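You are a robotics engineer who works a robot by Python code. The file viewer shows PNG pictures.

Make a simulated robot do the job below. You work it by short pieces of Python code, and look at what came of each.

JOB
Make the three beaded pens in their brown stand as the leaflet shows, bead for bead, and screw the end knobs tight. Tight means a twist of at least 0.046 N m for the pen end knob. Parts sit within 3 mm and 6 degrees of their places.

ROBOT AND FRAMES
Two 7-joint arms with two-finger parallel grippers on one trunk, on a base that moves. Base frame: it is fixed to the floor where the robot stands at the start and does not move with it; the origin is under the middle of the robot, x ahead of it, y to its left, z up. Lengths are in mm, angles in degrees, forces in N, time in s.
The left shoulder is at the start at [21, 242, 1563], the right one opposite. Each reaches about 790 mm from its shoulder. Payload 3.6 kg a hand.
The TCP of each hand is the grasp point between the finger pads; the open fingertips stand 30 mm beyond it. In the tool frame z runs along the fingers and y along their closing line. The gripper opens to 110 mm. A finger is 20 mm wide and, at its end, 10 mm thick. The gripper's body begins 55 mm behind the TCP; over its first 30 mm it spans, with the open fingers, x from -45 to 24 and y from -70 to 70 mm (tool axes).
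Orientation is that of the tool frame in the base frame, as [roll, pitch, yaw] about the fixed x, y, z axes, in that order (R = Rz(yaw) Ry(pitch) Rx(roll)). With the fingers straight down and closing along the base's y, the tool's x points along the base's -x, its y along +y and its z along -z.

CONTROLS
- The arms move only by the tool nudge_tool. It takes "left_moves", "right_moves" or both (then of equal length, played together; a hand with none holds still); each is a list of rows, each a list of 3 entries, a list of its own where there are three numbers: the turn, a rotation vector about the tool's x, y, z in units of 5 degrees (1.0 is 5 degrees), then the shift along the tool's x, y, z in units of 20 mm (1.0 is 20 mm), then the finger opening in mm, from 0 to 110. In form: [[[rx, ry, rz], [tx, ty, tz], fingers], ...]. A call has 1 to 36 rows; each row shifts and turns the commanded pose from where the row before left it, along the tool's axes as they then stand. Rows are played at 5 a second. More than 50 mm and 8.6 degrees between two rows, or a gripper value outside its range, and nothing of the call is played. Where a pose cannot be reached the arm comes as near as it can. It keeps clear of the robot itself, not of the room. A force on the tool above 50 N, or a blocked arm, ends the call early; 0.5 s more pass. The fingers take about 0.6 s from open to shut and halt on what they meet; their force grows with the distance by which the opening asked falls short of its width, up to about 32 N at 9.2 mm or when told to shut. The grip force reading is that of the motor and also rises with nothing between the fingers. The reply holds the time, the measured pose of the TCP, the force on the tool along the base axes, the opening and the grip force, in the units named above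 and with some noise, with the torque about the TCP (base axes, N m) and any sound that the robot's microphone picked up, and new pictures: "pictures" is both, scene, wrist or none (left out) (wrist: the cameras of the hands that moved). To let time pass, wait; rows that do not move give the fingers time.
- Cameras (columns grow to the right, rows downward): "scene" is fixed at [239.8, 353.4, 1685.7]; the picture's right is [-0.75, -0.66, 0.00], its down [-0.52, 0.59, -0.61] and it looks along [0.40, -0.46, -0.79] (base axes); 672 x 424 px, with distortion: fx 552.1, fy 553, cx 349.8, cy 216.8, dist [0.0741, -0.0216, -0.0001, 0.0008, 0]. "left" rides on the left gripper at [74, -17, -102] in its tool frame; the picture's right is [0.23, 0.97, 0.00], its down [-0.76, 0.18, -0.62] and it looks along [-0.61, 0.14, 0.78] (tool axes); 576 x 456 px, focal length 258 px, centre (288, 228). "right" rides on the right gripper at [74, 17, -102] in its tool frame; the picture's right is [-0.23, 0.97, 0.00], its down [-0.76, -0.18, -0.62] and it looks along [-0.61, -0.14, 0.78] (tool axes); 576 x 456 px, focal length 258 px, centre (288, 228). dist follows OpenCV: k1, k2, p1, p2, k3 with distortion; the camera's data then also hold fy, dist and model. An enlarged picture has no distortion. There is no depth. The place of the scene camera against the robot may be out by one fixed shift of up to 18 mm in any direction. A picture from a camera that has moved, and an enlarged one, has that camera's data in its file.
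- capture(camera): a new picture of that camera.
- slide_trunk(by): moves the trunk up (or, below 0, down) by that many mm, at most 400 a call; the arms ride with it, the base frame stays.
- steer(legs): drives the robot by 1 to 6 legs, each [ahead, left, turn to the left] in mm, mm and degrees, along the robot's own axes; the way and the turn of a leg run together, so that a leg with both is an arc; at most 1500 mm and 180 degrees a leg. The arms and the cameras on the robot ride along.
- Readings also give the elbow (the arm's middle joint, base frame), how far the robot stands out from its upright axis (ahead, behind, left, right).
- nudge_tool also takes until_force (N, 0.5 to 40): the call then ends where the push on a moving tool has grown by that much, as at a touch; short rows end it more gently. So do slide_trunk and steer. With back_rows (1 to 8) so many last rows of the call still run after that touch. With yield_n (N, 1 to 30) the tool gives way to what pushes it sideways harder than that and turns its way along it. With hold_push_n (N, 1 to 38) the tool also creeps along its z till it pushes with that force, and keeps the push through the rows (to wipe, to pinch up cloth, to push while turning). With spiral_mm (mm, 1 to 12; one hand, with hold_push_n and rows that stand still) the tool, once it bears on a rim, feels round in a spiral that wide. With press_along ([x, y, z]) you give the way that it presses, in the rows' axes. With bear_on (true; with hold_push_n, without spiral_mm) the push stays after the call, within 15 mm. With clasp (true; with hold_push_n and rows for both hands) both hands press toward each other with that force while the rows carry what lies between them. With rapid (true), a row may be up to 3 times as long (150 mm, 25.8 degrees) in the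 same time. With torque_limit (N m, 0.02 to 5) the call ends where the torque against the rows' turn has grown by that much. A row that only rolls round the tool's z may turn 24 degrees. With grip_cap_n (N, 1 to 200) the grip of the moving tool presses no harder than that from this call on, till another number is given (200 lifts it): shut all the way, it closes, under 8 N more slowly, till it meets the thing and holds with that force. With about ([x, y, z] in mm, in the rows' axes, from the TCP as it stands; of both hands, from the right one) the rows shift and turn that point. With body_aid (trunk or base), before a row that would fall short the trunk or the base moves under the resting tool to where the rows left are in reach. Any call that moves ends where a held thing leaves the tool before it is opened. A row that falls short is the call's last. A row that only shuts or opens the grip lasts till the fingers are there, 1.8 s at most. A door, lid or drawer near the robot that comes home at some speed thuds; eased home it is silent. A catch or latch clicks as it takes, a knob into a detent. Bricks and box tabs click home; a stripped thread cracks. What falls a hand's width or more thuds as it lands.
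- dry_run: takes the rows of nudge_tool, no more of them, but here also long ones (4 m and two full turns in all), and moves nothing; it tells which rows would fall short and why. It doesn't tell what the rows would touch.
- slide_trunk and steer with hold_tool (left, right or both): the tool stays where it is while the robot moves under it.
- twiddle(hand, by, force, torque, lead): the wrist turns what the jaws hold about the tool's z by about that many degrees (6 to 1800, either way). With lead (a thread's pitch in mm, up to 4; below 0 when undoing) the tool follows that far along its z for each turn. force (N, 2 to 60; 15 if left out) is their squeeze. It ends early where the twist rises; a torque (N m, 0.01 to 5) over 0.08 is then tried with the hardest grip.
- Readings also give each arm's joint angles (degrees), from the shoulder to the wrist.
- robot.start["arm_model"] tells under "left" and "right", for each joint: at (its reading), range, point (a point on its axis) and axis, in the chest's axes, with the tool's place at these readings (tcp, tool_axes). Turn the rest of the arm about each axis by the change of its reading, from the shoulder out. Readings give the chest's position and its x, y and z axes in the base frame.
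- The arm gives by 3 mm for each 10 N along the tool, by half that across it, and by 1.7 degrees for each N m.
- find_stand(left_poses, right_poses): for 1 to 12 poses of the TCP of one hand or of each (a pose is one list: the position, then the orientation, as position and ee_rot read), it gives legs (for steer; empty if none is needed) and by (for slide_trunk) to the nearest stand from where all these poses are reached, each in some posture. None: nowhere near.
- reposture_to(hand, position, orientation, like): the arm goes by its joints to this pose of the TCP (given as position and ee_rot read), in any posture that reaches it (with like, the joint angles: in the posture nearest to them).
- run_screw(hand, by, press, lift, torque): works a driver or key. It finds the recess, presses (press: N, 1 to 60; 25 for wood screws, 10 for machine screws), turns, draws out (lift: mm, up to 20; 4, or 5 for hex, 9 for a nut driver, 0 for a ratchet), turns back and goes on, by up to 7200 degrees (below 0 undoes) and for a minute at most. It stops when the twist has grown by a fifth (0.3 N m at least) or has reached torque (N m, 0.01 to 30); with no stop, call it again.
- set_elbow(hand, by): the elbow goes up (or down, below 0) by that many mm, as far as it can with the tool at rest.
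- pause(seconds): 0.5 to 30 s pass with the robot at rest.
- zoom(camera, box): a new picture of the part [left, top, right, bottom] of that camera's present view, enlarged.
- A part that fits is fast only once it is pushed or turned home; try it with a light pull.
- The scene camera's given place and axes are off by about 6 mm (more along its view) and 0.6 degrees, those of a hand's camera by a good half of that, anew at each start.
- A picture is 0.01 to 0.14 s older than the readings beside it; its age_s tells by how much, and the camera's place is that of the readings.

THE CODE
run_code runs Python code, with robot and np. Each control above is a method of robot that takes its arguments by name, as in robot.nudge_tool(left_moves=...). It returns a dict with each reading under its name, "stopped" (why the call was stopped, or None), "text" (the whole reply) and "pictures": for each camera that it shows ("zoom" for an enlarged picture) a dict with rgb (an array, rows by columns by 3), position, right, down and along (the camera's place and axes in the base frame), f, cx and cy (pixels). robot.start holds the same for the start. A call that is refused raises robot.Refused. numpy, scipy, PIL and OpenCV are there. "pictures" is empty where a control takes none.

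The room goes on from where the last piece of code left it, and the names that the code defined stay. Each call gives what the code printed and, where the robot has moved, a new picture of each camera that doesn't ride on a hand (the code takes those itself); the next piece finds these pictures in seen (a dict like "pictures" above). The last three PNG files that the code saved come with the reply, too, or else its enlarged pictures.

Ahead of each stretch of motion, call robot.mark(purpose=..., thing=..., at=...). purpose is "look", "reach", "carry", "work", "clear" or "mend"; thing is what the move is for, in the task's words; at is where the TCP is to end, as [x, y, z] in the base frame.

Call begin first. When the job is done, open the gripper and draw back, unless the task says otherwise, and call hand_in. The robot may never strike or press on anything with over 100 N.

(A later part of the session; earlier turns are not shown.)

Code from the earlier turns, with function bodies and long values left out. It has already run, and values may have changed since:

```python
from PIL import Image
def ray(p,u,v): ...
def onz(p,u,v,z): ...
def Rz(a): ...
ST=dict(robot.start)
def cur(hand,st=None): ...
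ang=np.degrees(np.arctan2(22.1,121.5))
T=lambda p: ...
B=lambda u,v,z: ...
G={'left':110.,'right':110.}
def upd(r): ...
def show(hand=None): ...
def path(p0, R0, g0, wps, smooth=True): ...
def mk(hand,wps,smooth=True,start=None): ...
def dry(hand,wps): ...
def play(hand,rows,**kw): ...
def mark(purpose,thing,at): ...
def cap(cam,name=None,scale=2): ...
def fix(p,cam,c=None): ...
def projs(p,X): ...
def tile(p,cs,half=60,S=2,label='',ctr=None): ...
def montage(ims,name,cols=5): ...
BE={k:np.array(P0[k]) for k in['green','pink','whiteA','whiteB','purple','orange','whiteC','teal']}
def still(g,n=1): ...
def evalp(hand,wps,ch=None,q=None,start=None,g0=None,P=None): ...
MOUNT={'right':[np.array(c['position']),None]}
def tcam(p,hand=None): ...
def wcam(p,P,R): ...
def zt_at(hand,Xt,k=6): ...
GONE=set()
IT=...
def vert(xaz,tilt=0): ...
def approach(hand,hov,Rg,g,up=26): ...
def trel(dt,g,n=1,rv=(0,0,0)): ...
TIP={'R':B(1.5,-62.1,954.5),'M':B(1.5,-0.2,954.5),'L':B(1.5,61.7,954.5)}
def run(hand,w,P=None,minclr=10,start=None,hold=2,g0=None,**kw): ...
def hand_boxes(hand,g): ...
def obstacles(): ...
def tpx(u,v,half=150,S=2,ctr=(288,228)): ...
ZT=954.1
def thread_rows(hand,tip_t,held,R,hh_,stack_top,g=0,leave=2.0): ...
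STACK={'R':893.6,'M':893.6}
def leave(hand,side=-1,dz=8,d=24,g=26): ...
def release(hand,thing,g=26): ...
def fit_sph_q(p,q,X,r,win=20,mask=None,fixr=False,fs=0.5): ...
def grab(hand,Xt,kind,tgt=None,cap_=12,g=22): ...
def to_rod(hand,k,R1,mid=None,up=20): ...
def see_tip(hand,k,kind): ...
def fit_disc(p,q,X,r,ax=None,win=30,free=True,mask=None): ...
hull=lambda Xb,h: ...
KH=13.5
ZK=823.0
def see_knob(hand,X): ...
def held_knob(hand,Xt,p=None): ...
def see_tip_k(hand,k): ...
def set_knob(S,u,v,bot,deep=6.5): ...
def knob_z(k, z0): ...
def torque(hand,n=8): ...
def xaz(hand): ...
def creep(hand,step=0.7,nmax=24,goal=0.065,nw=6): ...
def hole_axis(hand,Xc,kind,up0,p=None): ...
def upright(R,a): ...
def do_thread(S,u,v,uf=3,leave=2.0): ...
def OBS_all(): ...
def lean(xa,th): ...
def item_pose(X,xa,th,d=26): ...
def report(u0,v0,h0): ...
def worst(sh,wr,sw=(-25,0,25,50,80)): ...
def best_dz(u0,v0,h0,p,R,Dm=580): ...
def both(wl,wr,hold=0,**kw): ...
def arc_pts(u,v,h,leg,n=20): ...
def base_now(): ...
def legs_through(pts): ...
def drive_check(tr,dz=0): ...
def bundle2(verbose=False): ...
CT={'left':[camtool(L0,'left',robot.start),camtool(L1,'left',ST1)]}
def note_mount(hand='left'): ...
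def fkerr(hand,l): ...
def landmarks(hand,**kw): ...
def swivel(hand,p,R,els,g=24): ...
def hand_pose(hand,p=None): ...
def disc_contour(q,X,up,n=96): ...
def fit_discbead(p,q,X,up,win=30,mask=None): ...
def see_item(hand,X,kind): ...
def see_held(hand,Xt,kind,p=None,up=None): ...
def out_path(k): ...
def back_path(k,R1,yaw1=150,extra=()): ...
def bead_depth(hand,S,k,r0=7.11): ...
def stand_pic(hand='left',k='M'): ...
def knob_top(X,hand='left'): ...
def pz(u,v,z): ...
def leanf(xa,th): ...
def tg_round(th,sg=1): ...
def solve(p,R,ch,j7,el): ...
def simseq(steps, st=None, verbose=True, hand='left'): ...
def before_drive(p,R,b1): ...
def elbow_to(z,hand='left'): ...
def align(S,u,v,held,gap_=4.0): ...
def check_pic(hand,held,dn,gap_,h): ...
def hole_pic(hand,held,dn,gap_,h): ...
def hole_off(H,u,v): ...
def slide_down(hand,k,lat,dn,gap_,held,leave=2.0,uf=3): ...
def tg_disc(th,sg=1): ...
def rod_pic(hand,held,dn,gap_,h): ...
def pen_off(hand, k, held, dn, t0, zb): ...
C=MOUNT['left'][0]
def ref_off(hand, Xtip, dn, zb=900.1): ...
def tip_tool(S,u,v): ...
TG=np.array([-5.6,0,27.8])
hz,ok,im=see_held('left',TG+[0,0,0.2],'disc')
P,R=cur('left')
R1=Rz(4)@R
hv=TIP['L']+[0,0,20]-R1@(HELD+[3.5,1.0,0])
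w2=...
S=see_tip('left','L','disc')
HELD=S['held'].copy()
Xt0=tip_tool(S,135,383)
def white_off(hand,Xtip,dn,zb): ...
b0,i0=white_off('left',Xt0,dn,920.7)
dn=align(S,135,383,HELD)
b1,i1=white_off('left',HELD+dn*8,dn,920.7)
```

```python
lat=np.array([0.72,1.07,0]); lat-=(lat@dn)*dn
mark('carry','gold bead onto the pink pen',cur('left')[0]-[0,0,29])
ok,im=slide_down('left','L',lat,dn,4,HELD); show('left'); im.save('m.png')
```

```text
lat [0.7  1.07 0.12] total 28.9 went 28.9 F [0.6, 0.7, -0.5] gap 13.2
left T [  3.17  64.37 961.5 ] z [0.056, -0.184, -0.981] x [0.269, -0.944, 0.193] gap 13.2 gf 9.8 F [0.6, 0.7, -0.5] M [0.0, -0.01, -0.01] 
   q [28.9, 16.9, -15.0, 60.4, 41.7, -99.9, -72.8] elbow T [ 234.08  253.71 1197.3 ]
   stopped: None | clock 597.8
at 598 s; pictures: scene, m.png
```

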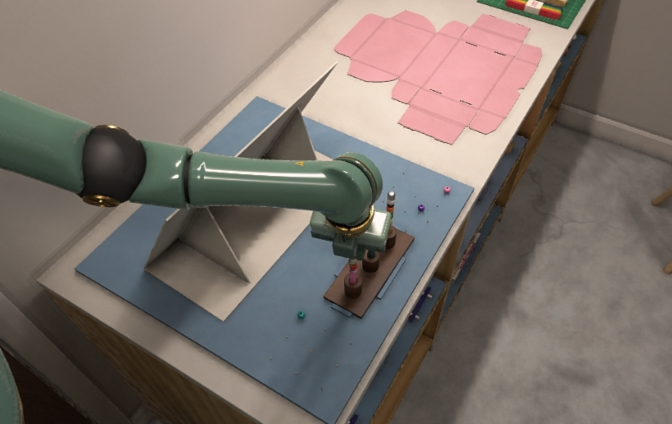

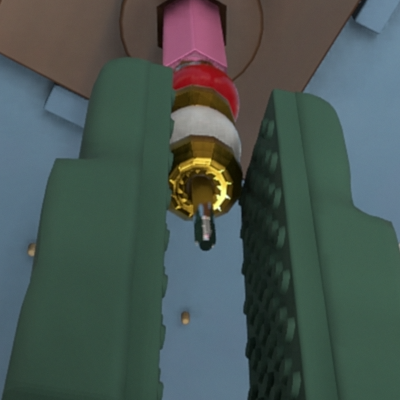

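```python
release('left','gold bead'); STACK['L']+=7.6; OB=OBS_all(); OBA=obstacles()
P,R=cur('left'); dzn=ST['chest position'][2]-1564; K3=np.array([*IT['knob3'][:2],ZK])
up=ZT+16-(P+R@[-10,0,30])[2]; print(up,dzn)
for xa,dzk in [(-75,-190),(-55,-190),(-35,-190),(-55,-205)]:
    Rg=vert(xa); gp=K3+[0,0,18]; hov=K3+[0,0,42]; pa=hov+[0,0,dzn-dzk]
    w=[(P+[0,0,up],None,26,18),(B(35,10,1075),None,24),(B(150,-80,1143),Rg,22),(B(262,-110,1138),Rg,22),(B(345,-85,1025),Rg,22),(pa+[0,0,8],Rg,22,30),(pa,Rg,22,10)]
    print(xa,dzk); s=simseq([('arm',w),('trunk',dzk-dzn),('arm',[(gp,Rg,22)])])
```

```text
39.963820233904926 -115.0
-75 -190
arm   n21 clr 6@0 37@18 marg 25 err 0 j4min 50 | T[384, -48, 940] dz-115 q[2, 40, 27, 50, 62, -91, -127] el[418, 225, 1222]
trunk n 3 clr 25@2 38@0 marg 45 err 0 j4min 50 | T[384, -48, 865] dz-190 q[2, 40, 27, 50, 62, -91, -127] el[418, 225, 1147]
arm   n 2 clr 14@1 38@0 marg 39 err 0 j4min 41 | T[384, -48, 841] dz-190 q[6, 40, 24, 41, 59, -84, -133] el[403, 216, 1149]
-55 -190
arm   n21 clr 6@0 42@18 marg 23 err 0 j4min 50 | T[384, -48, 940] dz-115 q[3, 39, 30, 50, 60, -92, -108] el[413, 226, 1219]
trunk n 3 clr 26@2 43@0 marg 48 err 0 j4min 50 | T[384, -48, 865] dz-190 q[3, 39, 30, 50, 60, -92, -108] el[413, 226, 1144]
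arm   n 2 clr 15@1 43@0 marg 39 err 0 j4min 41 | T[384, -48, 841] dz-190 q[7, 39, 27, 41, 57, -85, -114] el[400, 217, 1147]
-35 -190
arm   n23 clr 6@0 48@20 marg 21 err 0 j4min 50 | T[384, -48, 940] dz-115 q[4, 38, 33, 50, 57, -93, -89] el[407, 228, 1215]
trunk n 3 clr 28@2 49@0 marg 48 err 0 j4min 50 | T[384, -48, 865] dz-190 q[4, 38, 33, 50, 57, -93, -89] el[407, 228, 1140]
arm   n 2 clr 18@1 49@0 marg 39 err 0 j4min 41 | T[384, -48, 841] dz-190 q[8, 38, 30, 41, 54, -86, -95] el[396, 218, 1144]
-55 -205
arm   n21 clr 6@0 36@19 marg 23 err 0 j4min 54 | T[384, -48, 955] dz-115 q[1, 39, 31, 54, 61, -96, -105] el[419, 230, 1218]
trunk n 3 clr 26@2 37@0 marg 52 err 0 j4min 54 | T[384, -48, 865] dz-205 q[1, 39, 31, 54, 61, -96, -105] el[419, 230, 1128]
arm   n 2 clr 15@1 37@0 marg 45 err 0 j4min 47 | T[384, -48, 841] dz-205 q[4, 39, 29, 47, 59, -89, -110] el[408, 223, 1129]
at 599 s; pictures: scene
```

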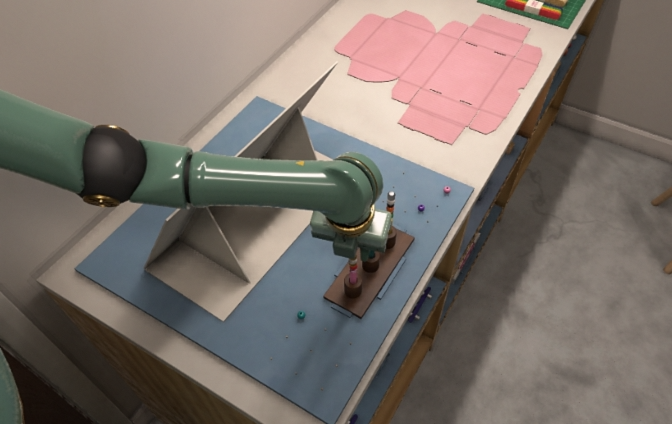

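```python
xa,dzk=-40,-187
Rg=vert(xa); gp=K3+[0,0,18]; hov=K3+[0,0,42]; pa=hov+[0,0,dzn-dzk]
w=[(P+[0,0,up],None,26,18),(B(35,10,1075),None,24),(B(150,-80,1143),Rg,22),(B(262,-110,1138),Rg,22),(B(345,-85,1025),Rg,22),(pa+[0,0,8],Rg,22,30),(pa,Rg,22,10)]
mark('reach','pen end knob',gp)
r=run('left',w,minclr=4,hold=0); show('left')
assert T(ST['left_elbow'])[0]<428
r=upd(robot.slide_trunk(by=float(dzk-dzn))); show('left')
Xt,ok,im=see_knob('left',IT['knob3']); simseq([('arm',[(gp,Rg,22)])])
montage([im,Image.fromarray(cap('left')['rgb'])],'m.png',2)
```

```text
(21, 'every row is in reach') {'n': 21, 'clr': [6, 48], 'margin': 21, 'err': np.float64(0.0), 'dq': 8, 'elb_z': 1197, 'elb_u': 408, 'q': array([  4.,  38.,  32.,  49.,  58., -92., -95.])}
left T [382.93 -47.8  934.6 ] z [-0.005, 0.004, -1.0] x [0.765, -0.644, -0.007] gap 23.9 gf 0.1 F [-1.1, 0.9, 0.3] M [0.0, 0.03, 0.03] 
   q [4.4, 38.2, 32.5, 48.9, 57.7, -92.1, -95.4] elbow T [ 408.09  225.21 1215.4 ]
   stopped: None | clock 603.4
left T [385.82 -47.   864.  ] z [-0.005, 0.002, -1.0] x [0.766, -0.643, -0.005] gap 21.6 gf 0.1 F [0.3, -0.4, -0.6] M [0.02, 0.02, -0.04] 
   q [-0.5, 43.6, 21.8, 51.1, 68.9, -87.7, -91.2] elbow T [ 427.31  220.79 1155.4 ]
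   stopped: None | clock 604.9
knob top [384.3  -45.35 823.  ] tool [-1.76 -0.07 41.85] r 4.02 ok 1.0 z [864.0, 865.7, 866.2]
arm   n 2 clr 17@1 29@0 marg 37 err 0 j4min 39 | T[384, -48, 841] dz-186 q[6, 43, 18, 39, 64, -81, -98] el[408, 211, 1159]
at 605 s; pictures: scene, m.png
```

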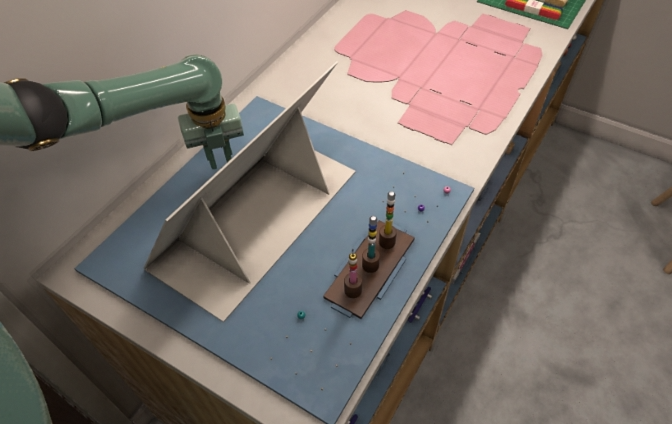

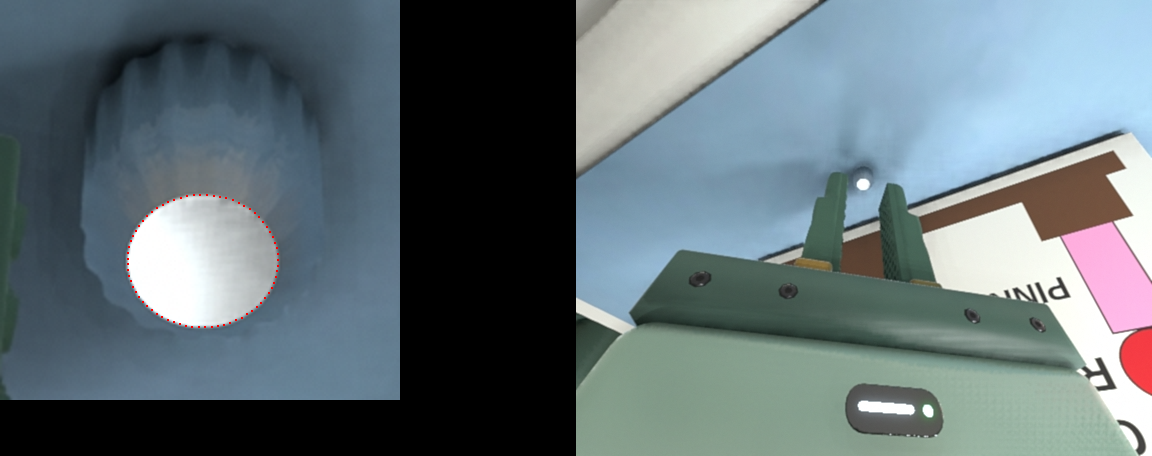

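```python
Xk=C+(Xt-C)*(0.7+0.3*4.0/4.02); print(Xk)
r=play('left',trel(Xk-[0,0,18],22,2)+still(22,1)+still(0,3),grip_cap_n=12); show('left'); print([T(a) for a in hand_pose('left')[2]],ST.get('left_mean force'))
HK,ok,im=held_knob('left',[0,0,18.]); im.save('m.png')
```

```text
[-1.64 -0.1  41.63]
left T [382.17 -46.95 841.3 ] z [-0.0, -0.0, -1.0] x [0.764, -0.646, 0.0] gap 12.2 gf 10.1 F [-0.7, -0.7, -0.5] M [-0.03, -0.02, 0.02] 
   q [3.6, 42.7, 19.2, 43.7, 65.8, -81.9, -96.0] elbow T [ 411.94  214.54 1157.3 ]
   stopped: None | clock 607.1
[array([382.17, -46.95, 841.3 ]), array([384.04, -44.94, 842.53]), array([383.43, -47.65, 842.87])] [-0.08, -0.04, 0.09]
held top [ 0.39 -0.01 18.  ] r 4.053 ok 1.0 gap 12.2 10.1
at 607 s; pictures: scene, m.png
```

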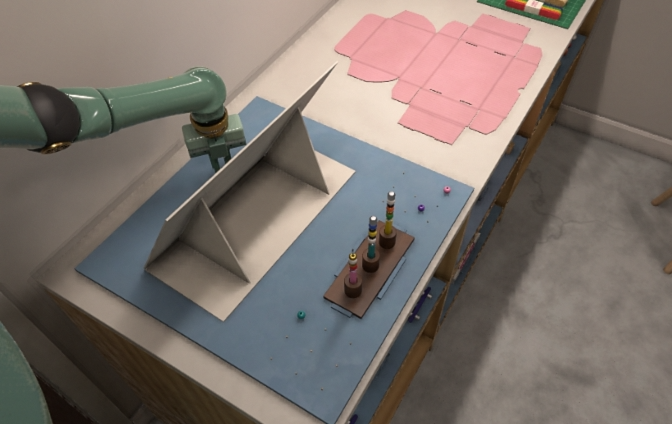

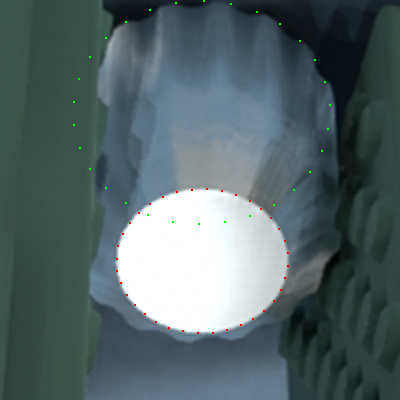

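```python
HK=C+(HK-C)*(18.4-C[2])/(18-C[2]); print(HK)
P,R=cur('left'); dzn=ST['chest position'][2]-1564; dzf=-118
S3=(-405,100,-8); b0=base_now()
for ah,lf,zc in [(390,240,1090),(420,260,1090)]:
    pc=B(*(np.array([b0[0],b0[1],0])+Rz(b0[2])@[ah,lf,zc])); Rc=vert(-95)
    w=[(B(378,-60,945),None,0,30),(B(340,-88,1030),None,0),(B(262,-100,1140),None,0),(B(150,-10,1143),None,0),(pc,Rc,0)]
    pts=[(-90,668,-122),(-405,520,-62),S3]
    print(T(pc)); s=simseq([('trunk',dzf-dzn),('arm',w)]+[('drive',p) for p in pts])
legs,tr=legs_through(pts); print(np.round(legs,1).tolist())
dt=np.hypot(np.maximum(-103-tr[:,0],0),np.maximum(tr[:,1]-323,0)); print(np.c_[tr,dt][::3].round(0))
print(robot.find_stand.__doc__ if hasattr(robot,'find_stand') else '')
```

```text
[ 0.14  0.05 18.4 ]
[  19.83  208.96 1090.  ]
trunk n 2 clr 33@0 47@0 marg 38 err 0 j4min 40 | T[382, -47, 910] dz-118 q[6, 43, 18, 40, 64, -81, -97] el[409, 212, 1226]
arm   n20 clr 35@0 36@3 marg 24 err 0 j4min 40 | T[20, 209, 1090] dz-118 q[25, 32, -32, 107, 95, -139, -39] el[300, 216, 1209]
drive n 7 clr 166@1 87@2 marg 25 err 0 j4min 107 | T[-93, 210, 1090] dz-118 q[26, 34, -34, 107, 95, -136, -39] el[167, 320, 1216]
drive n 7 clr 155@2 129@0 marg 28 err 0 j4min 107 | T[-10, 288, 1090] dz-118 q[27, 35, -35, 107, 95, -135, -40] el[29, 569, 1220]
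drive n 7 clr 139@3 175@3 marg 29 err 0 j4min 107 | T[15, 283, 1090] dz-118 q[27, 35, -36, 107, 95, -134, -40] el[-188, 481, 1222]
[   6.6   175.42 1090.  ]
trunk n 2 clr 33@0 47@0 marg 38 err 0 j4min 40 | T[382, -47, 910] dz-118 q[6, 43, 18, 40, 64, -81, -97] el[409, 212, 1226]
arm   n20 clr 35@0 36@3 marg 25 err 0 j4min 40 | T[7, 175, 1090] dz-118 q[27, 30, -28, 99, 93, -138, -46] el[285, 215, 1212]
drive n 7 clr 141@1 86@2 marg 26 err 0 j4min 99 | T[-92, 174, 1090] dz-118 q[28, 32, -31, 99, 93, -136, -47] el[153, 315, 1218]
drive n 7 clr 131@2 129@0 marg 28 err 0 j4min 99 | T[22, 271, 1090] dz-118 q[29, 33, -32, 99, 93, -135, -47] el[26, 555, 1221]
drive n 7 clr 109@3 152@3 marg 29 err 0 j4min 99 | T[47, 299, 1090] dz-118 q[29, 33, -32, 99, 93, -134, -47] el[-179, 471, 1222]
[[174.8, -241.1, 23.2], [166.4, -324.3, 60.0], [250.1, -357.1, 54.0]]
[[ 203.  629. -145.  306.]
 [ 158.  643. -142.  320.]
 [ 113.  654. -138.  331.]
 [  66.  662. -134.  339.]
 [  20.  667. -131.  344.]
 [ -27.  670. -127.  347.]
 [ -74.  669. -123.  346.]
 [-109.  669. -119.  346.]
 [-167.  666. -109.  349.]
 [-223.  654. -100.  352.]
 [-276.  632.  -90.  354.]
 [-325.  602.  -81.  357.]
 [-368.  564.  -71.  359.]
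 [-405.  520.  -62.  361.]
 [-424.  478.  -56.  356.]
 [-444.  412.  -48.  352.]
 [-454.  344.  -39.  352.]
 [-454.  276.  -31.  351.]
 [-444.  208.  -22.  341.]
 [-424.  142.  -14.  321.]]
None
at 607 s; pictures: none, as the robot has not moved
```

```python
pc=B(*(np.array([b0[0],b0[1],0])+Rz(b0[2])@[400,245,1090])); Rc=vert(-95)
w=[(B(378,-60,945),None,0,30),(B(340,-88,1030),None,0),(B(262,-100,1142),None,0),(B(150,-10,1145),None,0),(pc,Rc,0)]
mark('carry','pen end knob to the pink pen',pc); GONE.add('knob3')
r=upd(robot.slide_trunk(by=float(dzf-dzn))); show('left')
assert r['stopped'] is None and ST['left_finger_gap']>11
r=run('left',w,minclr=12,hold=0,g0=12.2); show()
ims=[]
for hd in('left','right'):
    p=cap(hd); q=fix(p,hd)
    Xs=[B(a+330*np.cos(t),b+330*np.sin(t),0) for a,b,_ in tr[::6] for t in np.linspace(0,6.28,40)]
    Xs=[x for x in Xs if (x-q['position'])@q['along']>100]
    ims.append(tile(p,[projs(q,Xs)],288,1,ctr=(288,288)).crop((0,0,576,456)))
montage(ims,'m.png',2)
```

```text
left T [382.67 -46.43 908.8 ] z [0.001, 0.001, -1.0] x [0.764, -0.646, 0.0] gap 12.2 gf 10.7 F [0.3, -0.3, 0.3] M [0.01, 0.0, 0.0] 
   q [3.4, 45.4, 11.5, 42.1, 70.8, -78.9, -94.9] elbow T [ 417.01  208.34 1229.3 ]
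   stopped: None | clock 608.5
(19, 'every row is in reach') {'n': 19, 'clr': [34, 22], 'margin': 27, 'err': np.float64(0.0), 'dq': 9, 'elb_z': 1214, 'elb_u': 434, 'q': array([  27.,   34.,  -33.,  105.,   95., -137.,  -40.])}
left T [  16.17  200.65 1091.6 ] z [-0.009, 0.002, -1.0] x [-0.084, -0.996, -0.002] gap 12.2 gf 10.6 F [-0.1, -0.8, 0.0] M [0.03, 0.0, -0.01] 
   q [25.5, 32.3, -30.1, 105.9, 95.0, -139.0, -40.2] elbow T [ 297.01  210.75 1209.4 ]
right T [-233.8   532.94 1086.9 ] z [0.001, 0.005, -1.0] x [-0.626, 0.779, 0.003] gap 25.5 gf 0.1 F [0.1, -0.4, 0.4] M [0.0, 0.0, -0.05] 
   q [23.1, 6.4, -19.7, 99.3, 120.5, 163.9, 34.6] elbow T [ -86.28  753.91 1167.2 ]
   stopped: None | clock 612.8
at 613 s; pictures: scene, m.png
```

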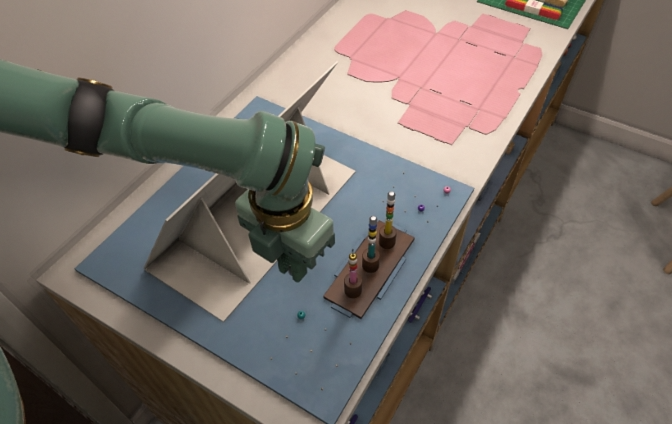

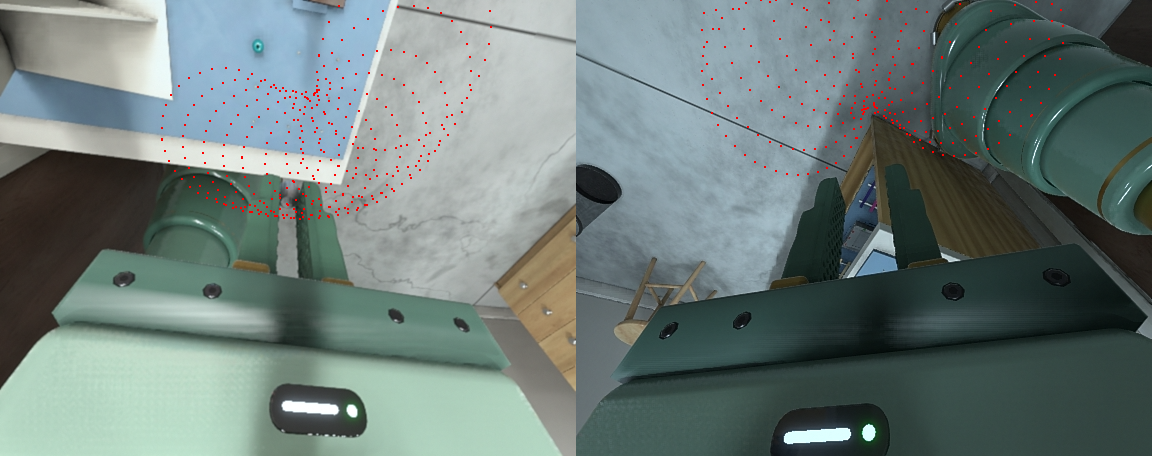

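```python
pts=[(-90,668,-122),(-405,520,-62),S3]
sr=simseq([('drive',p) for p in pts],hand='right'); sl=simseq([('drive',p) for p in pts])
PU=BE['purple']; xr=np.degrees(np.arctan2(sr['R'][1,0],sr['R'][0,0]))-ang; print(xr)
Rg=vert(xr); gp=PU+[0,0,25.2]; hv=TIP['L']+[0,0,46]
simseq([('arm',[(gp+[0,0,110],Rg,22),(gp,Rg,22)]),('arm',[(gp+[0,0,20],Rg,0),(B(-30,-140,990),Rg,0),(B(-25,-60,1030),Rg,0),(B(-8,30,1015),Rg,0),(hv,Rg,0)]),('arm',[(hv-[0,0,32],Rg,0)])],sr,hand='right')
Rk=vert(np.degrees(np.arctan2(sl['R'][1,0],sl['R'][0,0]))-ang)
simseq([('arm',[(TIP['L']+[0,0,50]+Rz(ang)@[0,35,5],Rk,0),(TIP['L']+[0,0,50],Rk,0),(TIP['L']+[0,0,27],Rk,0)])],sl)
legs,tr=legs_through(pts); print(np.round(legs,1).tolist(),drive_check(tr))
```

```text
drive n 7 clr 508@0 459@0 marg 5 err 0 j4min 99 | T[-454, 408, 1087] dz-118 q[27, 16, -30, 99, 146, 151, 58] el[-450, 682, 1186]
drive n 7 clr 346@6 397@6 marg 14 err 0 j4min 99 | T[-362, 75, 1087] dz-118 q[27, 16, -30, 99, 146, 150, 58] el[-597, 214, 1186]
drive n 7 clr 110@5 206@6 marg 14 err 0 j4min 99 | T[-19, -127, 1087] dz-118 q[27, 16, -30, 99, 146, 150, 58] el[-271, -235, 1186]
drive n 7 clr 160@1 87@2 marg 26 err 0 j4min 105 | T[-93, 201, 1092] dz-118 q[26, 34, -33, 105, 95, -136, -41] el[165, 319, 1216]
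drive n 7 clr 150@2 129@0 marg 28 err 0 j4min 105 | T[-2, 284, 1092] dz-118 q[27, 34, -34, 105, 95, -135, -41] el[28, 566, 1219]
drive n 7 clr 132@3 170@3 marg 29 err 0 j4min 105 | T[23, 287, 1092] dz-118 q[27, 35, -35, 105, 95, -134, -41] el[-187, 480, 1221]
-94.00000000000001
arm   n 9 clr 57@6 57@8 marg 14 err 0 j4min 45 | T[-19, -170, 840] dz-118 q[23, -7, 9, 45, 147, 79, 62] el[-270, -132, 1171]
arm   n12 clr 16@11 57@0 marg 9 err 0 j4min 45 | T[3, 63, 1000] dz-118 q[27, -14, -34, 66, 144, 118, 83] el[-252, -74, 1189]
arm   n 2 clr 4@1 95@1 marg 8 err 0 j4min 59 | T[3, 63, 968] dz-118 q[27, -15, -33, 59, 149, 109, 87] el[-252, -70, 1191]
arm   n 9 clr 3@7 108@8 marg 24 err 0 j4min 70 | T[3, 63, 981] dz-118 q[34, 1, -54, 70, 63, -110, -46] el[-168, 295, 1195]
[[174.8, -241.1, 23.2], [166.4, -324.3, 60.0], [250.1, -357.1, 54.0]] {'table': np.float64(302.0), 'wall': np.float64(313.0), 'left': 111, 'right': 86}
at 613 s; pictures: none, as the robot has not moved
```

```python
S3=(-408,110,-5); pts=[(-90,668,-122),(-405,520,-62),S3]
legs,tr=legs_through(pts); print(np.round(legs,1).tolist(),drive_check(tr))
mark('reach','purple bead',PU+[0,0,25.2])
r=upd(robot.steer(legs=legs)); print(r['stopped'],base_now(),ST['stands out']); print([l for l in r['text'].split('\n') if 'cut' in l or 'sound' in l or 'bump' in l]); show()
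print(note_mount('left'),note_mount('right') if 'right' in CT else None)
a=cap('right'); b=cap('left'); montage([Image.fromarray(a['rgb']),Image.fromarray(b['rgb'])],'m.png',2)
```

```text
[[174.8, -241.1, 23.2], [166.4, -324.3, 60.0], [233.3, -358.1, 57.0]] {'table': np.float64(305.0), 'wall': np.float64(313.0), 'left': 111, 'right': 73}
None (np.float64(-411.06158845285637), np.float64(113.2910874632885), np.float64(-6.508996231887124)) [476.0, 318.0, 473.0, 326.0]
[]
left T [  14.34  311.87 1092.4 ] z [-0.0, -0.002, -1.0] x [0.716, 0.698, -0.002] gap 12.2 gf 11.0 F [0.2, 0.3, 0.3] M [-0.01, 0.03, 0.02] 
   q [26.0, 32.3, -30.7, 105.5, 95.6, -139.5, -39.5] elbow T [-207.05  486.1  1210.6 ]
right T [ -16.91 -103.04 1088.8 ] z [-0.005, -0.003, -1.0] x [-0.037, -0.999, 0.003] gap 25.5 gf 0.0 F [0.3, 0.6, 0.2] M [-0.01, 0.0, -0.02] 
   q [23.0, 6.5, -19.8, 99.4, 120.5, 164.0, 34.6] elbow T [-276.81 -174.58 1168.2 ]
   stopped: None | clock 620.8
[ 73.58 -14.82 -98.85] None
at 621 s; pictures: scene, m.png
```

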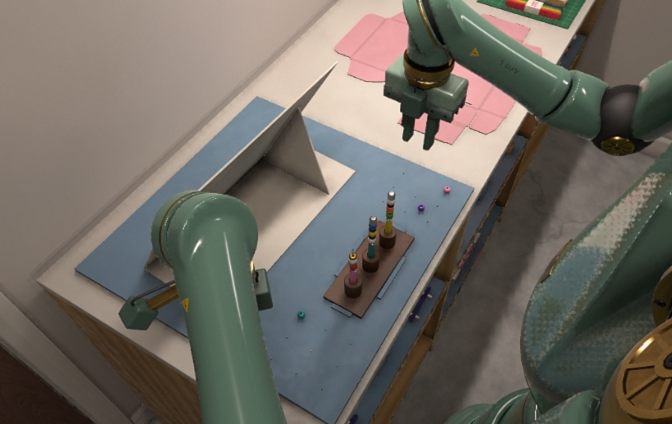

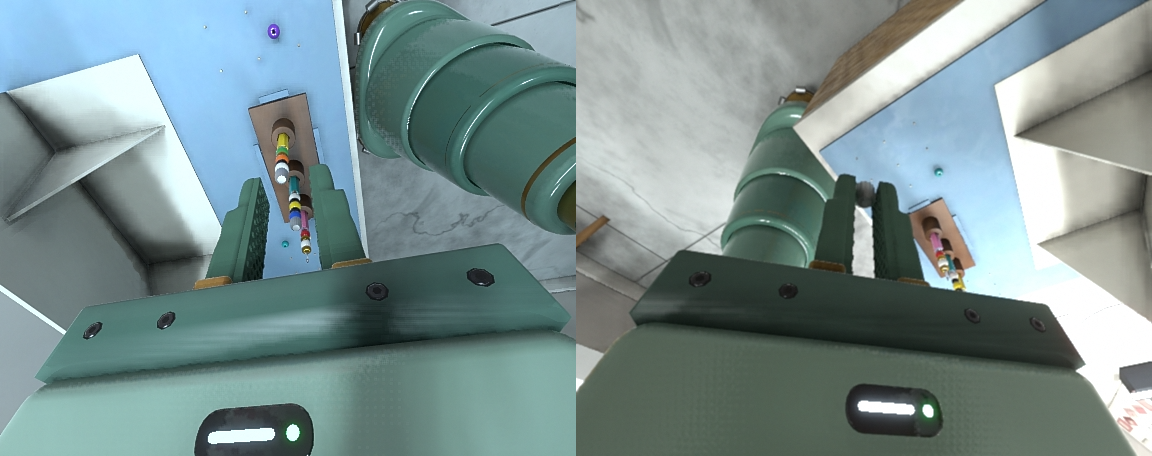

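```python
P,R,al=hand_pose('right'); p=zt_at('right',R.T@(PU-P)); q=wcam(p,P,R); x,c,ok=fit_sph_q(p,q,PU,7.13,win=45); Xw=onz(q,x[0],x[1],815.3); print(T(Xw),T(PU),ok,x[2])
assert np.linalg.norm(Xw-PU)<6
Rg=vert(-92); gp=PU+[0,0,25.2]; hov=gp+[0,0,20]
w=[(B(-19,-150,1010),Rg,22),(hov+[0,0,60],Rg,22)]+approach('right',hov,Rg,22,up=22)
mark('reach','purple bead',gp)
r=run('right',w,minclr=15); show('right')
Xt,ok,im=see_item('right',PU,'round'); im.save('m.png')
```

```text
[ -19.23 -169.68  815.3 ] [ -19.35 -170.13  815.25] 1.0 6.963711032123325
(10, 'every row is in reach') {'n': 10, 'clr': [56, 61], 'margin': 5, 'err': np.float64(0.0), 'dq': 13, 'elb_z': 1152, 'elb_u': -270, 'q': array([ 20.,  -6.,  10.,  54., 146.,  87.,  55.])}
right T [ -18.49 -172.07  859.4 ] z [0.004, 0.003, -1.0] x [-0.035, -0.999, -0.003] gap 22.7 gf 0.1 F [-1.0, -0.1, 0.7] M [0.0, 0.01, 0.03] 
   q [20.8, -7.4, 14.2, 53.9, 143.1, 85.8, 53.2] elbow T [-278.31 -114.65 1163.4 ]
   stopped: None | clock 623.3
item [ -19.14 -169.9   815.2 ] tool [-1.69 -0.04 43.99] by size dz -0.2 ok 1.0 z [859.4, 858.6, 859.5]
at 623 s; pictures: scene, m.png
```

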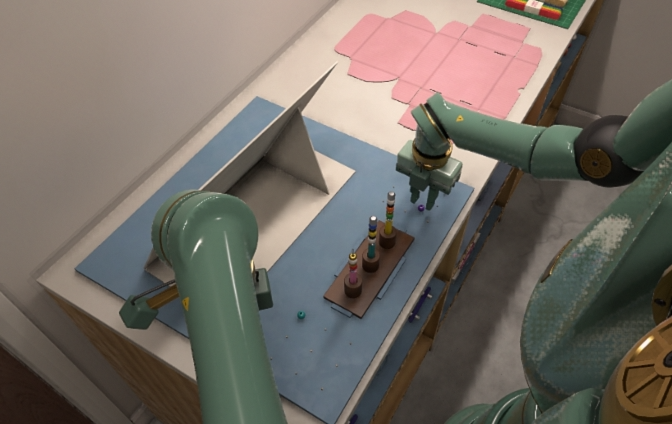

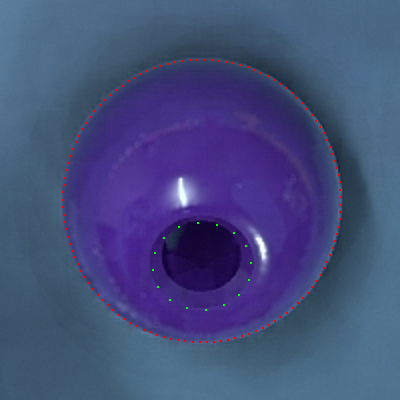

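```python
hz,ok,im=grab('right',Xt,'round'); show('right'); print([T(a) for a in hand_pose('right')[2]])
up0=cur('right')[1].T@[0,0,1.]
a,ok2,im2=hole_axis('right',hz,'round',up0)
montage([im,im2],'m.png',2)
HELD=hz.copy(); P,R=cur('right'); TIP['L']=B(2.4,63.5,954.1)
for dy in (0,20):
    R1=Rz(dy)@R; hv=TIP['L']+[0,0,22]-R1@HELD
    w=[(P+[0,0,18],None,0,14),(B(-28,-150,965),None,0),(B(-38,-85,1020),R1,0),(B(-22,20,1020),R1,0),(hv+[0,0,4],R1,0,25),(hv,R1,0,5)]
    print(dry('right',w+[(hv-[0,0,34],R1,0)]),evalp('right',w,P=OB,g0=14))
```

```text
F [-0.23, -0.02, 0.78]
held [ 0.76  0.21 25.2 ] ok 0.96 r 7.1 gap 14.0 grip 9.2
right T [ -18.04 -169.61  841.3 ] z [0.002, 0.002, -1.0] x [-0.035, -0.999, -0.002] gap 14.0 gf 9.2 F [0.2, 0.9, 4.2] M [0.01, 0.0, 0.01] 
   q [23.6, -7.2, 16.0, 45.9, 144.0, 79.1, 56.2] elbow T [-266.36 -117.12 1173.3 ]
   stopped: None | clock 626.4
[array([ -18.04, -169.61,  841.3 ]), array([ -18.5 , -170.74,  842.29]), array([ -19.17, -170.43,  842.09])]
hole axis [0.019, 0.103, -0.994] off 6.2 ok 0.6
(14, "right hand would fall short: row 11 (row 11: the arm would meet the robot's body; short by 10.0 mm and 0.0 degrees; another posture of the arm reaches the last pose; with body_aid the robot looks for a place from which the rows are in reach)") {'n': 13, 'clr': [16, 57], 'margin': 11, 'err': np.float64(0.0), 'dq': 13, 'elb_z': 1148, 'elb_u': -252, 'q': array([ 27., -12., -33.,  69., 145., 119.,  80.])}
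(15, "right hand would fall short: row 13 (row 13: the arm would meet the robot's body; short by 8.0 mm and 0.0 degrees; another posture of the arm reaches the last pose; with body_aid the robot looks for a place from which the rows are in reach)") {'n': 14, 'clr': [16, 57], 'margin': 11, 'err': np.float64(0.0), 'dq': 12, 'elb_z': 1148, 'elb_u': -252, 'q': array([ 27., -11., -34.,  69., 145., 119.,  61.])}
at 626 s; pictures: scene, m.png
```

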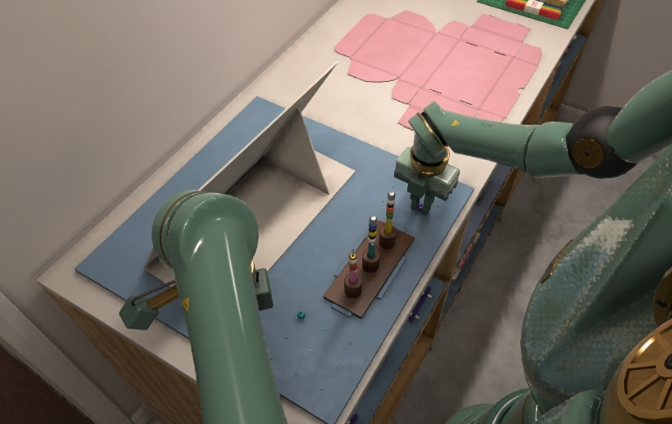

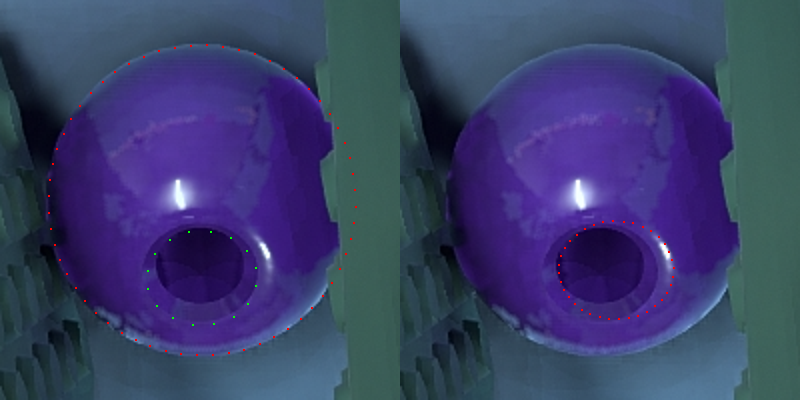

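```python
R1=R; hv=TIP['L']+[0,0,22]-R1@HELD
mark('carry','purple bead onto the pink pen',hv); GONE.add('purple')
r=run('right',[(P+[0,0,18],None,0,14),(B(-28,-150,965),None,0),(B(-34,-115,1010),None,0)],minclr=15,hold=0,g0=14); show('right')
r=upd(robot.set_elbow(hand='right',by=35)); show('right')
w=[(B(-36,-70,1022),R1,0),(B(-22,20,1020),R1,0),(hv+[0,0,4],R1,0,25),(hv,R1,0,5)]
print(dry('right',w+[(hv-[0,0,34],R1,0)]),evalp('right',w,P=OB,g0=14))
```

```text
(7, 'every row is in reach') {'n': 7, 'clr': [48, 57], 'margin': 16, 'err': np.float64(0.0), 'dq': 13, 'elb_z': 1149, 'elb_u': -266, 'q': array([ 14.,   0., -11.,  93., 133., 134.,  48.])}
right T [ -34.98 -115.2  1008.8 ] z [0.0, -0.0, -1.0] x [-0.037, -0.999, 0.0] gap 14.0 gf 9.8 F [-0.1, -0.5, -0.6] M [0.01, 0.01, 0.0] 
   q [12.7, -5.3, -5.6, 93.5, 125.9, 134.4, 41.0] elbow T [-320.54 -112.15 1150.8 ]
   stopped: None | clock 628.4
right T [ -35.37 -115.13 1008.7 ] z [0.004, 0.002, -1.0] x [-0.035, -0.999, -0.002] gap 14.0 gf 9.5 F [0.0, 0.6, -0.4] M [-0.01, -0.01, -0.01] 
   q [20.5, 18.3, -32.3, 93.7, 162.1, 125.1, 74.0] elbow T [-303.42 -228.08 1171.2 ]
   stopped: None | clock 629.6
(9, 'every row is in reach') {'n': 8, 'clr': [16, 128], 'margin': 11, 'err': np.float64(0.0), 'dq': 9, 'elb_z': 1157, 'elb_u': -252, 'q': array([ 27., -11., -34.,  69., 146., 119.,  81.])}
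at 630 s; pictures: scene
```

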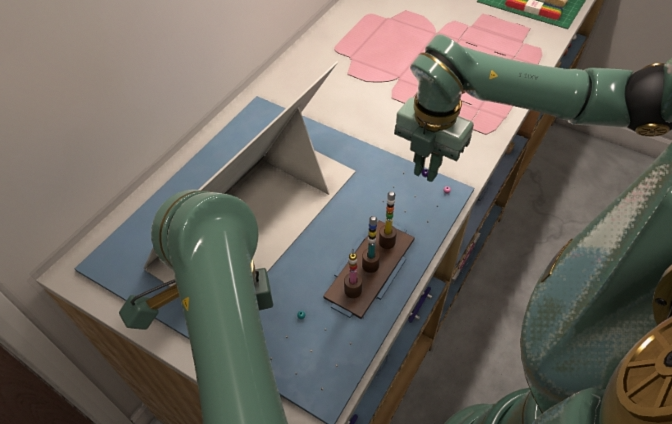

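```python
r=run('right',w,minclr=12,hold=3,g0=14); show('right')
S=see_tip('right','L','round'); montage(S['ims'],'m.png',2)
print(dry('right',[(cur('right')[0]-[0,0,36],None,0)]))
```

```text
(8, 'every row is in reach') {'n': 8, 'clr': [16, 128], 'margin': 11, 'err': np.float64(0.0), 'dq': 9, 'elb_z': 1157, 'elb_u': -252, 'q': array([ 27., -11., -34.,  69., 146., 119.,  81.])}
right T [   3.07   64.39 1001.9 ] z [0.0, 0.002, -1.0] x [-0.033, -0.999, -0.002] gap 14.0 gf 9.2 F [0.5, -0.7, 0.4] M [0.01, -0.04, 0.0] 
   q [26.9, -11.4, -33.4, 69.2, 144.9, 119.6, 80.1] elbow T [-253.26  -71.94 1185.2 ]
   stopped: None | clock 633.1
held [ 0.88  0.08 25.2 ] ok 0.96 r 7.0 gap 14.0 grip 9.2
tip expected in tool [ 1.05  0.31 48.25] z [1001.9, 1002.6, 1002.8]
(1, 'every row is in reach')
at 633 s; pictures: scene, m.png
```

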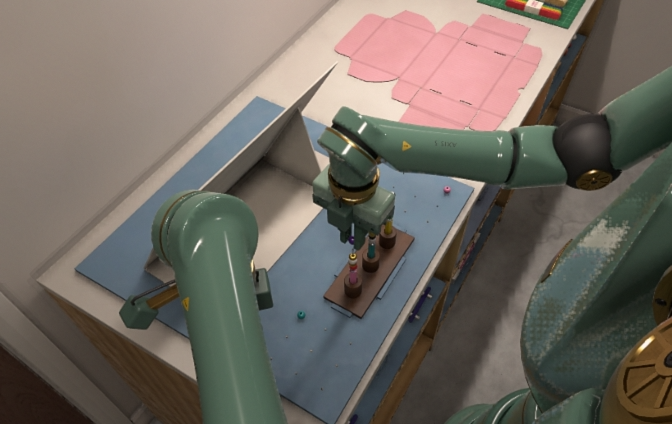

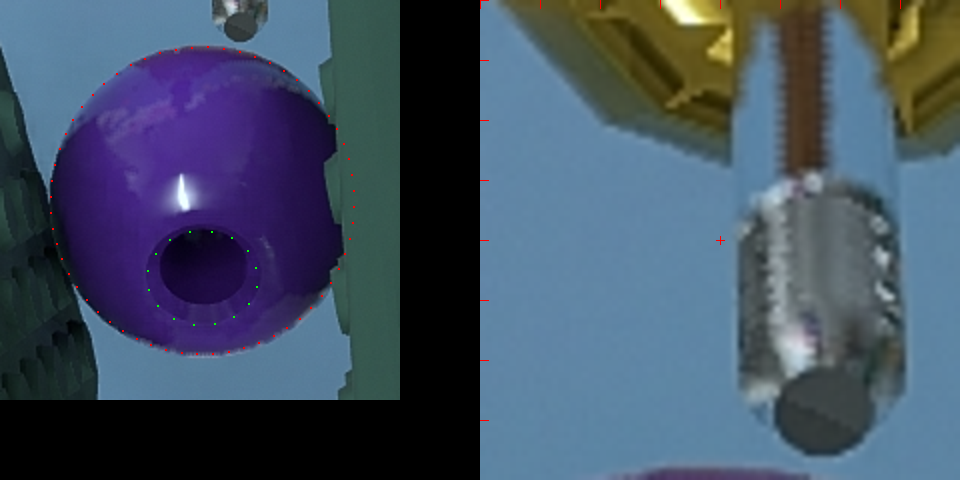

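```python
CR=MOUNT['right'][0]; hm=0.5*(S['held']+hz); HELD=CR+(hm-CR)*(26.2-CR[2])/(25.2-CR[2]); print(HELD)
dn=align(S,344,411,HELD); show('right'); print([T(a) for a in hand_pose('right')[2]])
rod_pic('right',HELD,dn,4,6.7).save('m.png')
```

```text
[ 0.25  0.01 26.2 ]
tip [  1.48  67.05 954.1 ] lateral [-2.77  1.32  0.01] gap 15.3
right T [  1.17  66.77 991.3 ] z [0.002, -0.002, -1.0] x [-0.032, -1.0, 0.002] gap 14.0 gf 9.3 F [1.0, 0.1, -1.1] M [-0.01, 0.04, -0.01] 
   q [27.5, -10.5, -35.8, 67.3, 148.5, 116.6, 83.5] elbow T [-247.28  -75.36 1186.9 ]
   stopped: None | clock 634.6
[array([  1.17,  66.77, 991.3 ]), array([  0.6 ,  66.7 , 991.95]), array([  0.02,  66.37, 990.27])]
at 635 s; pictures: scene, m.png
```

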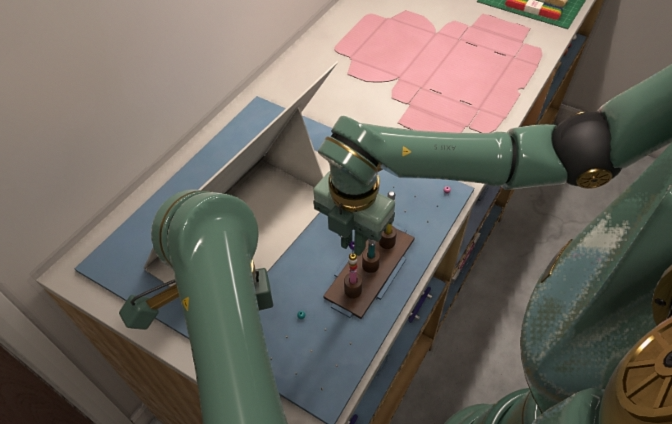

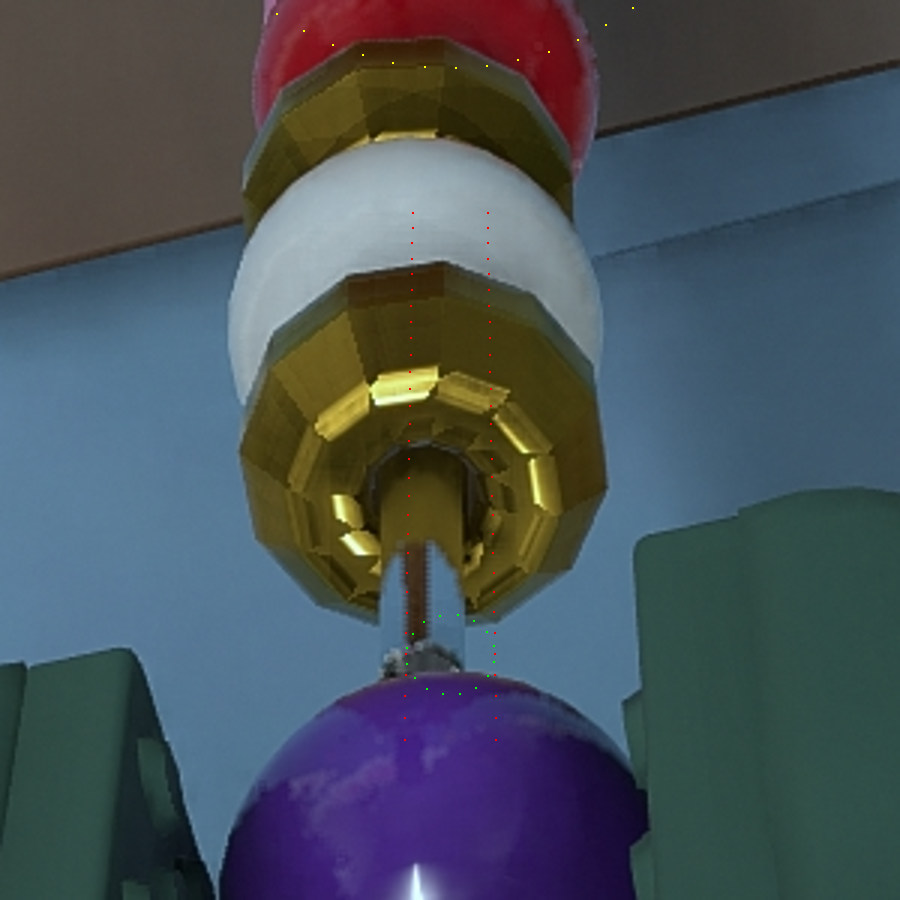

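```python
def px_off(hand,held,dn,t,du,dv):
    X=held+dn*t; p=zt_at(hand,held+dn*(t+16),k=6); q=tcam(p); uv=projs(q,X)[0]+np.array([du,dv])/3; o,d=ray(q,*uv); s=((X-o)@dn)/(d@dn); return o+s*d-X
lat=px_off('right',HELD,dn,10.7+5.9,-27,26); print(lat)
mark('carry','purple bead onto the pink pen',cur('right')[0]-[0,0,21.3])
ok,im=slide_down('right','L',lat,dn,4,HELD); show('right'); im.save('m.png')
```

```text
[-0.74 -1.11  0.  ]
lat [-0.74 -1.11  0.  ] total 21.3 went 22.0 F [-0.1, -0.4, -0.4] gap 14.0
right T [  4.33  67.92 968.4 ] z [0.003, -0.002, -1.0] x [-0.035, -0.999, 0.002] gap 14.0 gf 9.9 F [-0.1, -0.4, -0.4] M [-0.02, 0.01, 0.0] 
   q [27.9, -11.0, -36.0, 61.9, 152.2, 109.6, 86.9] elbow T [-249.81  -75.31 1189.8 ]
   stopped: None | clock 637.0
at 637 s; pictures: scene, m.png
```

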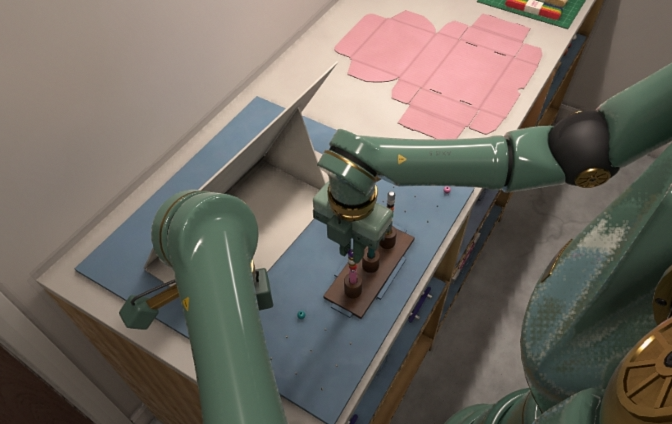

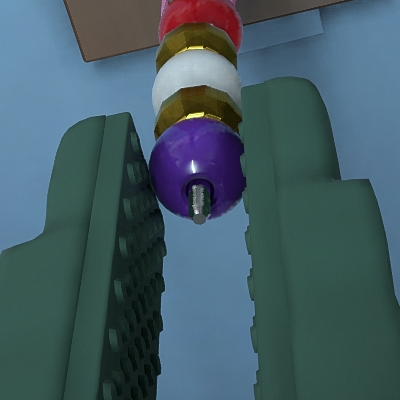

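```python
release('right','purple bead'); STACK['L']+=13.0; OB=OBS_all(); OBA=obstacles()
TIP['L']=B(2.6,66.8,954.1)
Pr,Rr=cur('right'); wr=[(Pr+[0,0,34],None,26,16),(B(-28,10,1028),None,26),(B(-70,-215,1030),None,40)]
HELD=HK+[0,0,KH]; Pl,Rl=cur('left'); R1=vert(xaz('left')); hv=TIP['L']+[0,0,17]-R1@HELD
wl=[(hv+Rz(ang)@[3,70,18],R1,0),(hv+[0,0,3]+Rz(ang)@[0,8,0],R1,0,28),(hv,R1,0,5)]
print(evalp('right',wr,P=OB),evalp('left',wl,P=OB,g0=12.2))
a=still(0,5)+mk('left',wl); b=mk('right',wr); n=max(len(a),len(b))+3
a+=still(0,n-len(a)); b+=still(b[-1][2],n-len(b))
Pa=path(Pl,Rl,0,wl)[0]; Pb=path(Pr,Rr,26,wr)[0]
print('hand distance',[round(np.linalg.norm((Pa[min(max(i-5,0),len(Pa)-1)]-Pb[min(i,len(Pb)-1)])[:2])) for i in range(n)])
d=robot.dry_run(left_moves=a,right_moves=b)['text']; print(d); assert 'every' in d
mark('carry','pen end knob onto the pink pen',hv)
r=upd(robot.nudge_tool(left_moves=a,right_moves=b)); G['left']=0; G['right']=b[-1][2]; show()
S=see_tip_k('left','L'); Xr,Xe,im3=bead_depth('left',S,'L')
montage(S['ims']+[im3],'m.png',3)
```

```text
{'n': 11, 'clr': [6, 97], 'margin': 11, 'err': np.float64(0.0), 'dq': 9, 'elb_z': 1155, 'elb_u': -251, 'q': array([  9.,  16.,  -7., 102., 145., 139.,  42.])} {'n': 11, 'clr': [18, 130], 'margin': 22, 'err': np.float64(0.0), 'dq': 6, 'elb_z': 1187, 'elb_u': -171, 'q': array([  36.,   -1.,  -53.,   70.,   65., -114.,  -42.])}
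hand distance [240, 240, 240, 248, 274, 313, 346, 362, 369, 375, 372, 352, 326, 306, 296, 292, 291, 291, 291]
every row is in reach
left T [   2.68   66.7  1001.  ] z [0.001, -0.001, -1.0] x [0.717, 0.697, 0.0] gap 12.2 gf 10.0 F [-0.3, 0.6, -0.6] M [0.0, 0.02, 0.01] 
   q [34.0, -2.2, -49.5, 70.5, 62.2, -116.1, -43.5] elbow T [-179.37  289.57 1195.2 ]
right T [ -69.85 -217.51 1027.8 ] z [0.002, 0.005, -1.0] x [-0.035, -0.999, -0.005] gap 40.1 gf 0.0 F [0.0, -0.4, 0.2] M [0.03, 0.0, -0.04] 
   q [9.4, 17.4, -7.1, 102.4, 146.6, 138.4, 43.6] elbow T [-349.57 -229.24 1153.8 ]
   stopped: None | clock 641.6
held top [ 0.06  0.07 18.4 ] r 4.042 ok 0.9166666666666666 gap 12.2 10.0
tip expected in tool [ 0.2   0.08 47.86] z [1001.0, 1003.3, 1002.7]
top bead in tool by size [ 0.22  1.11 59.79] expected [ 0.19  0.08 60.66] ok 0.95
at 642 s; pictures: scene, m.png
```

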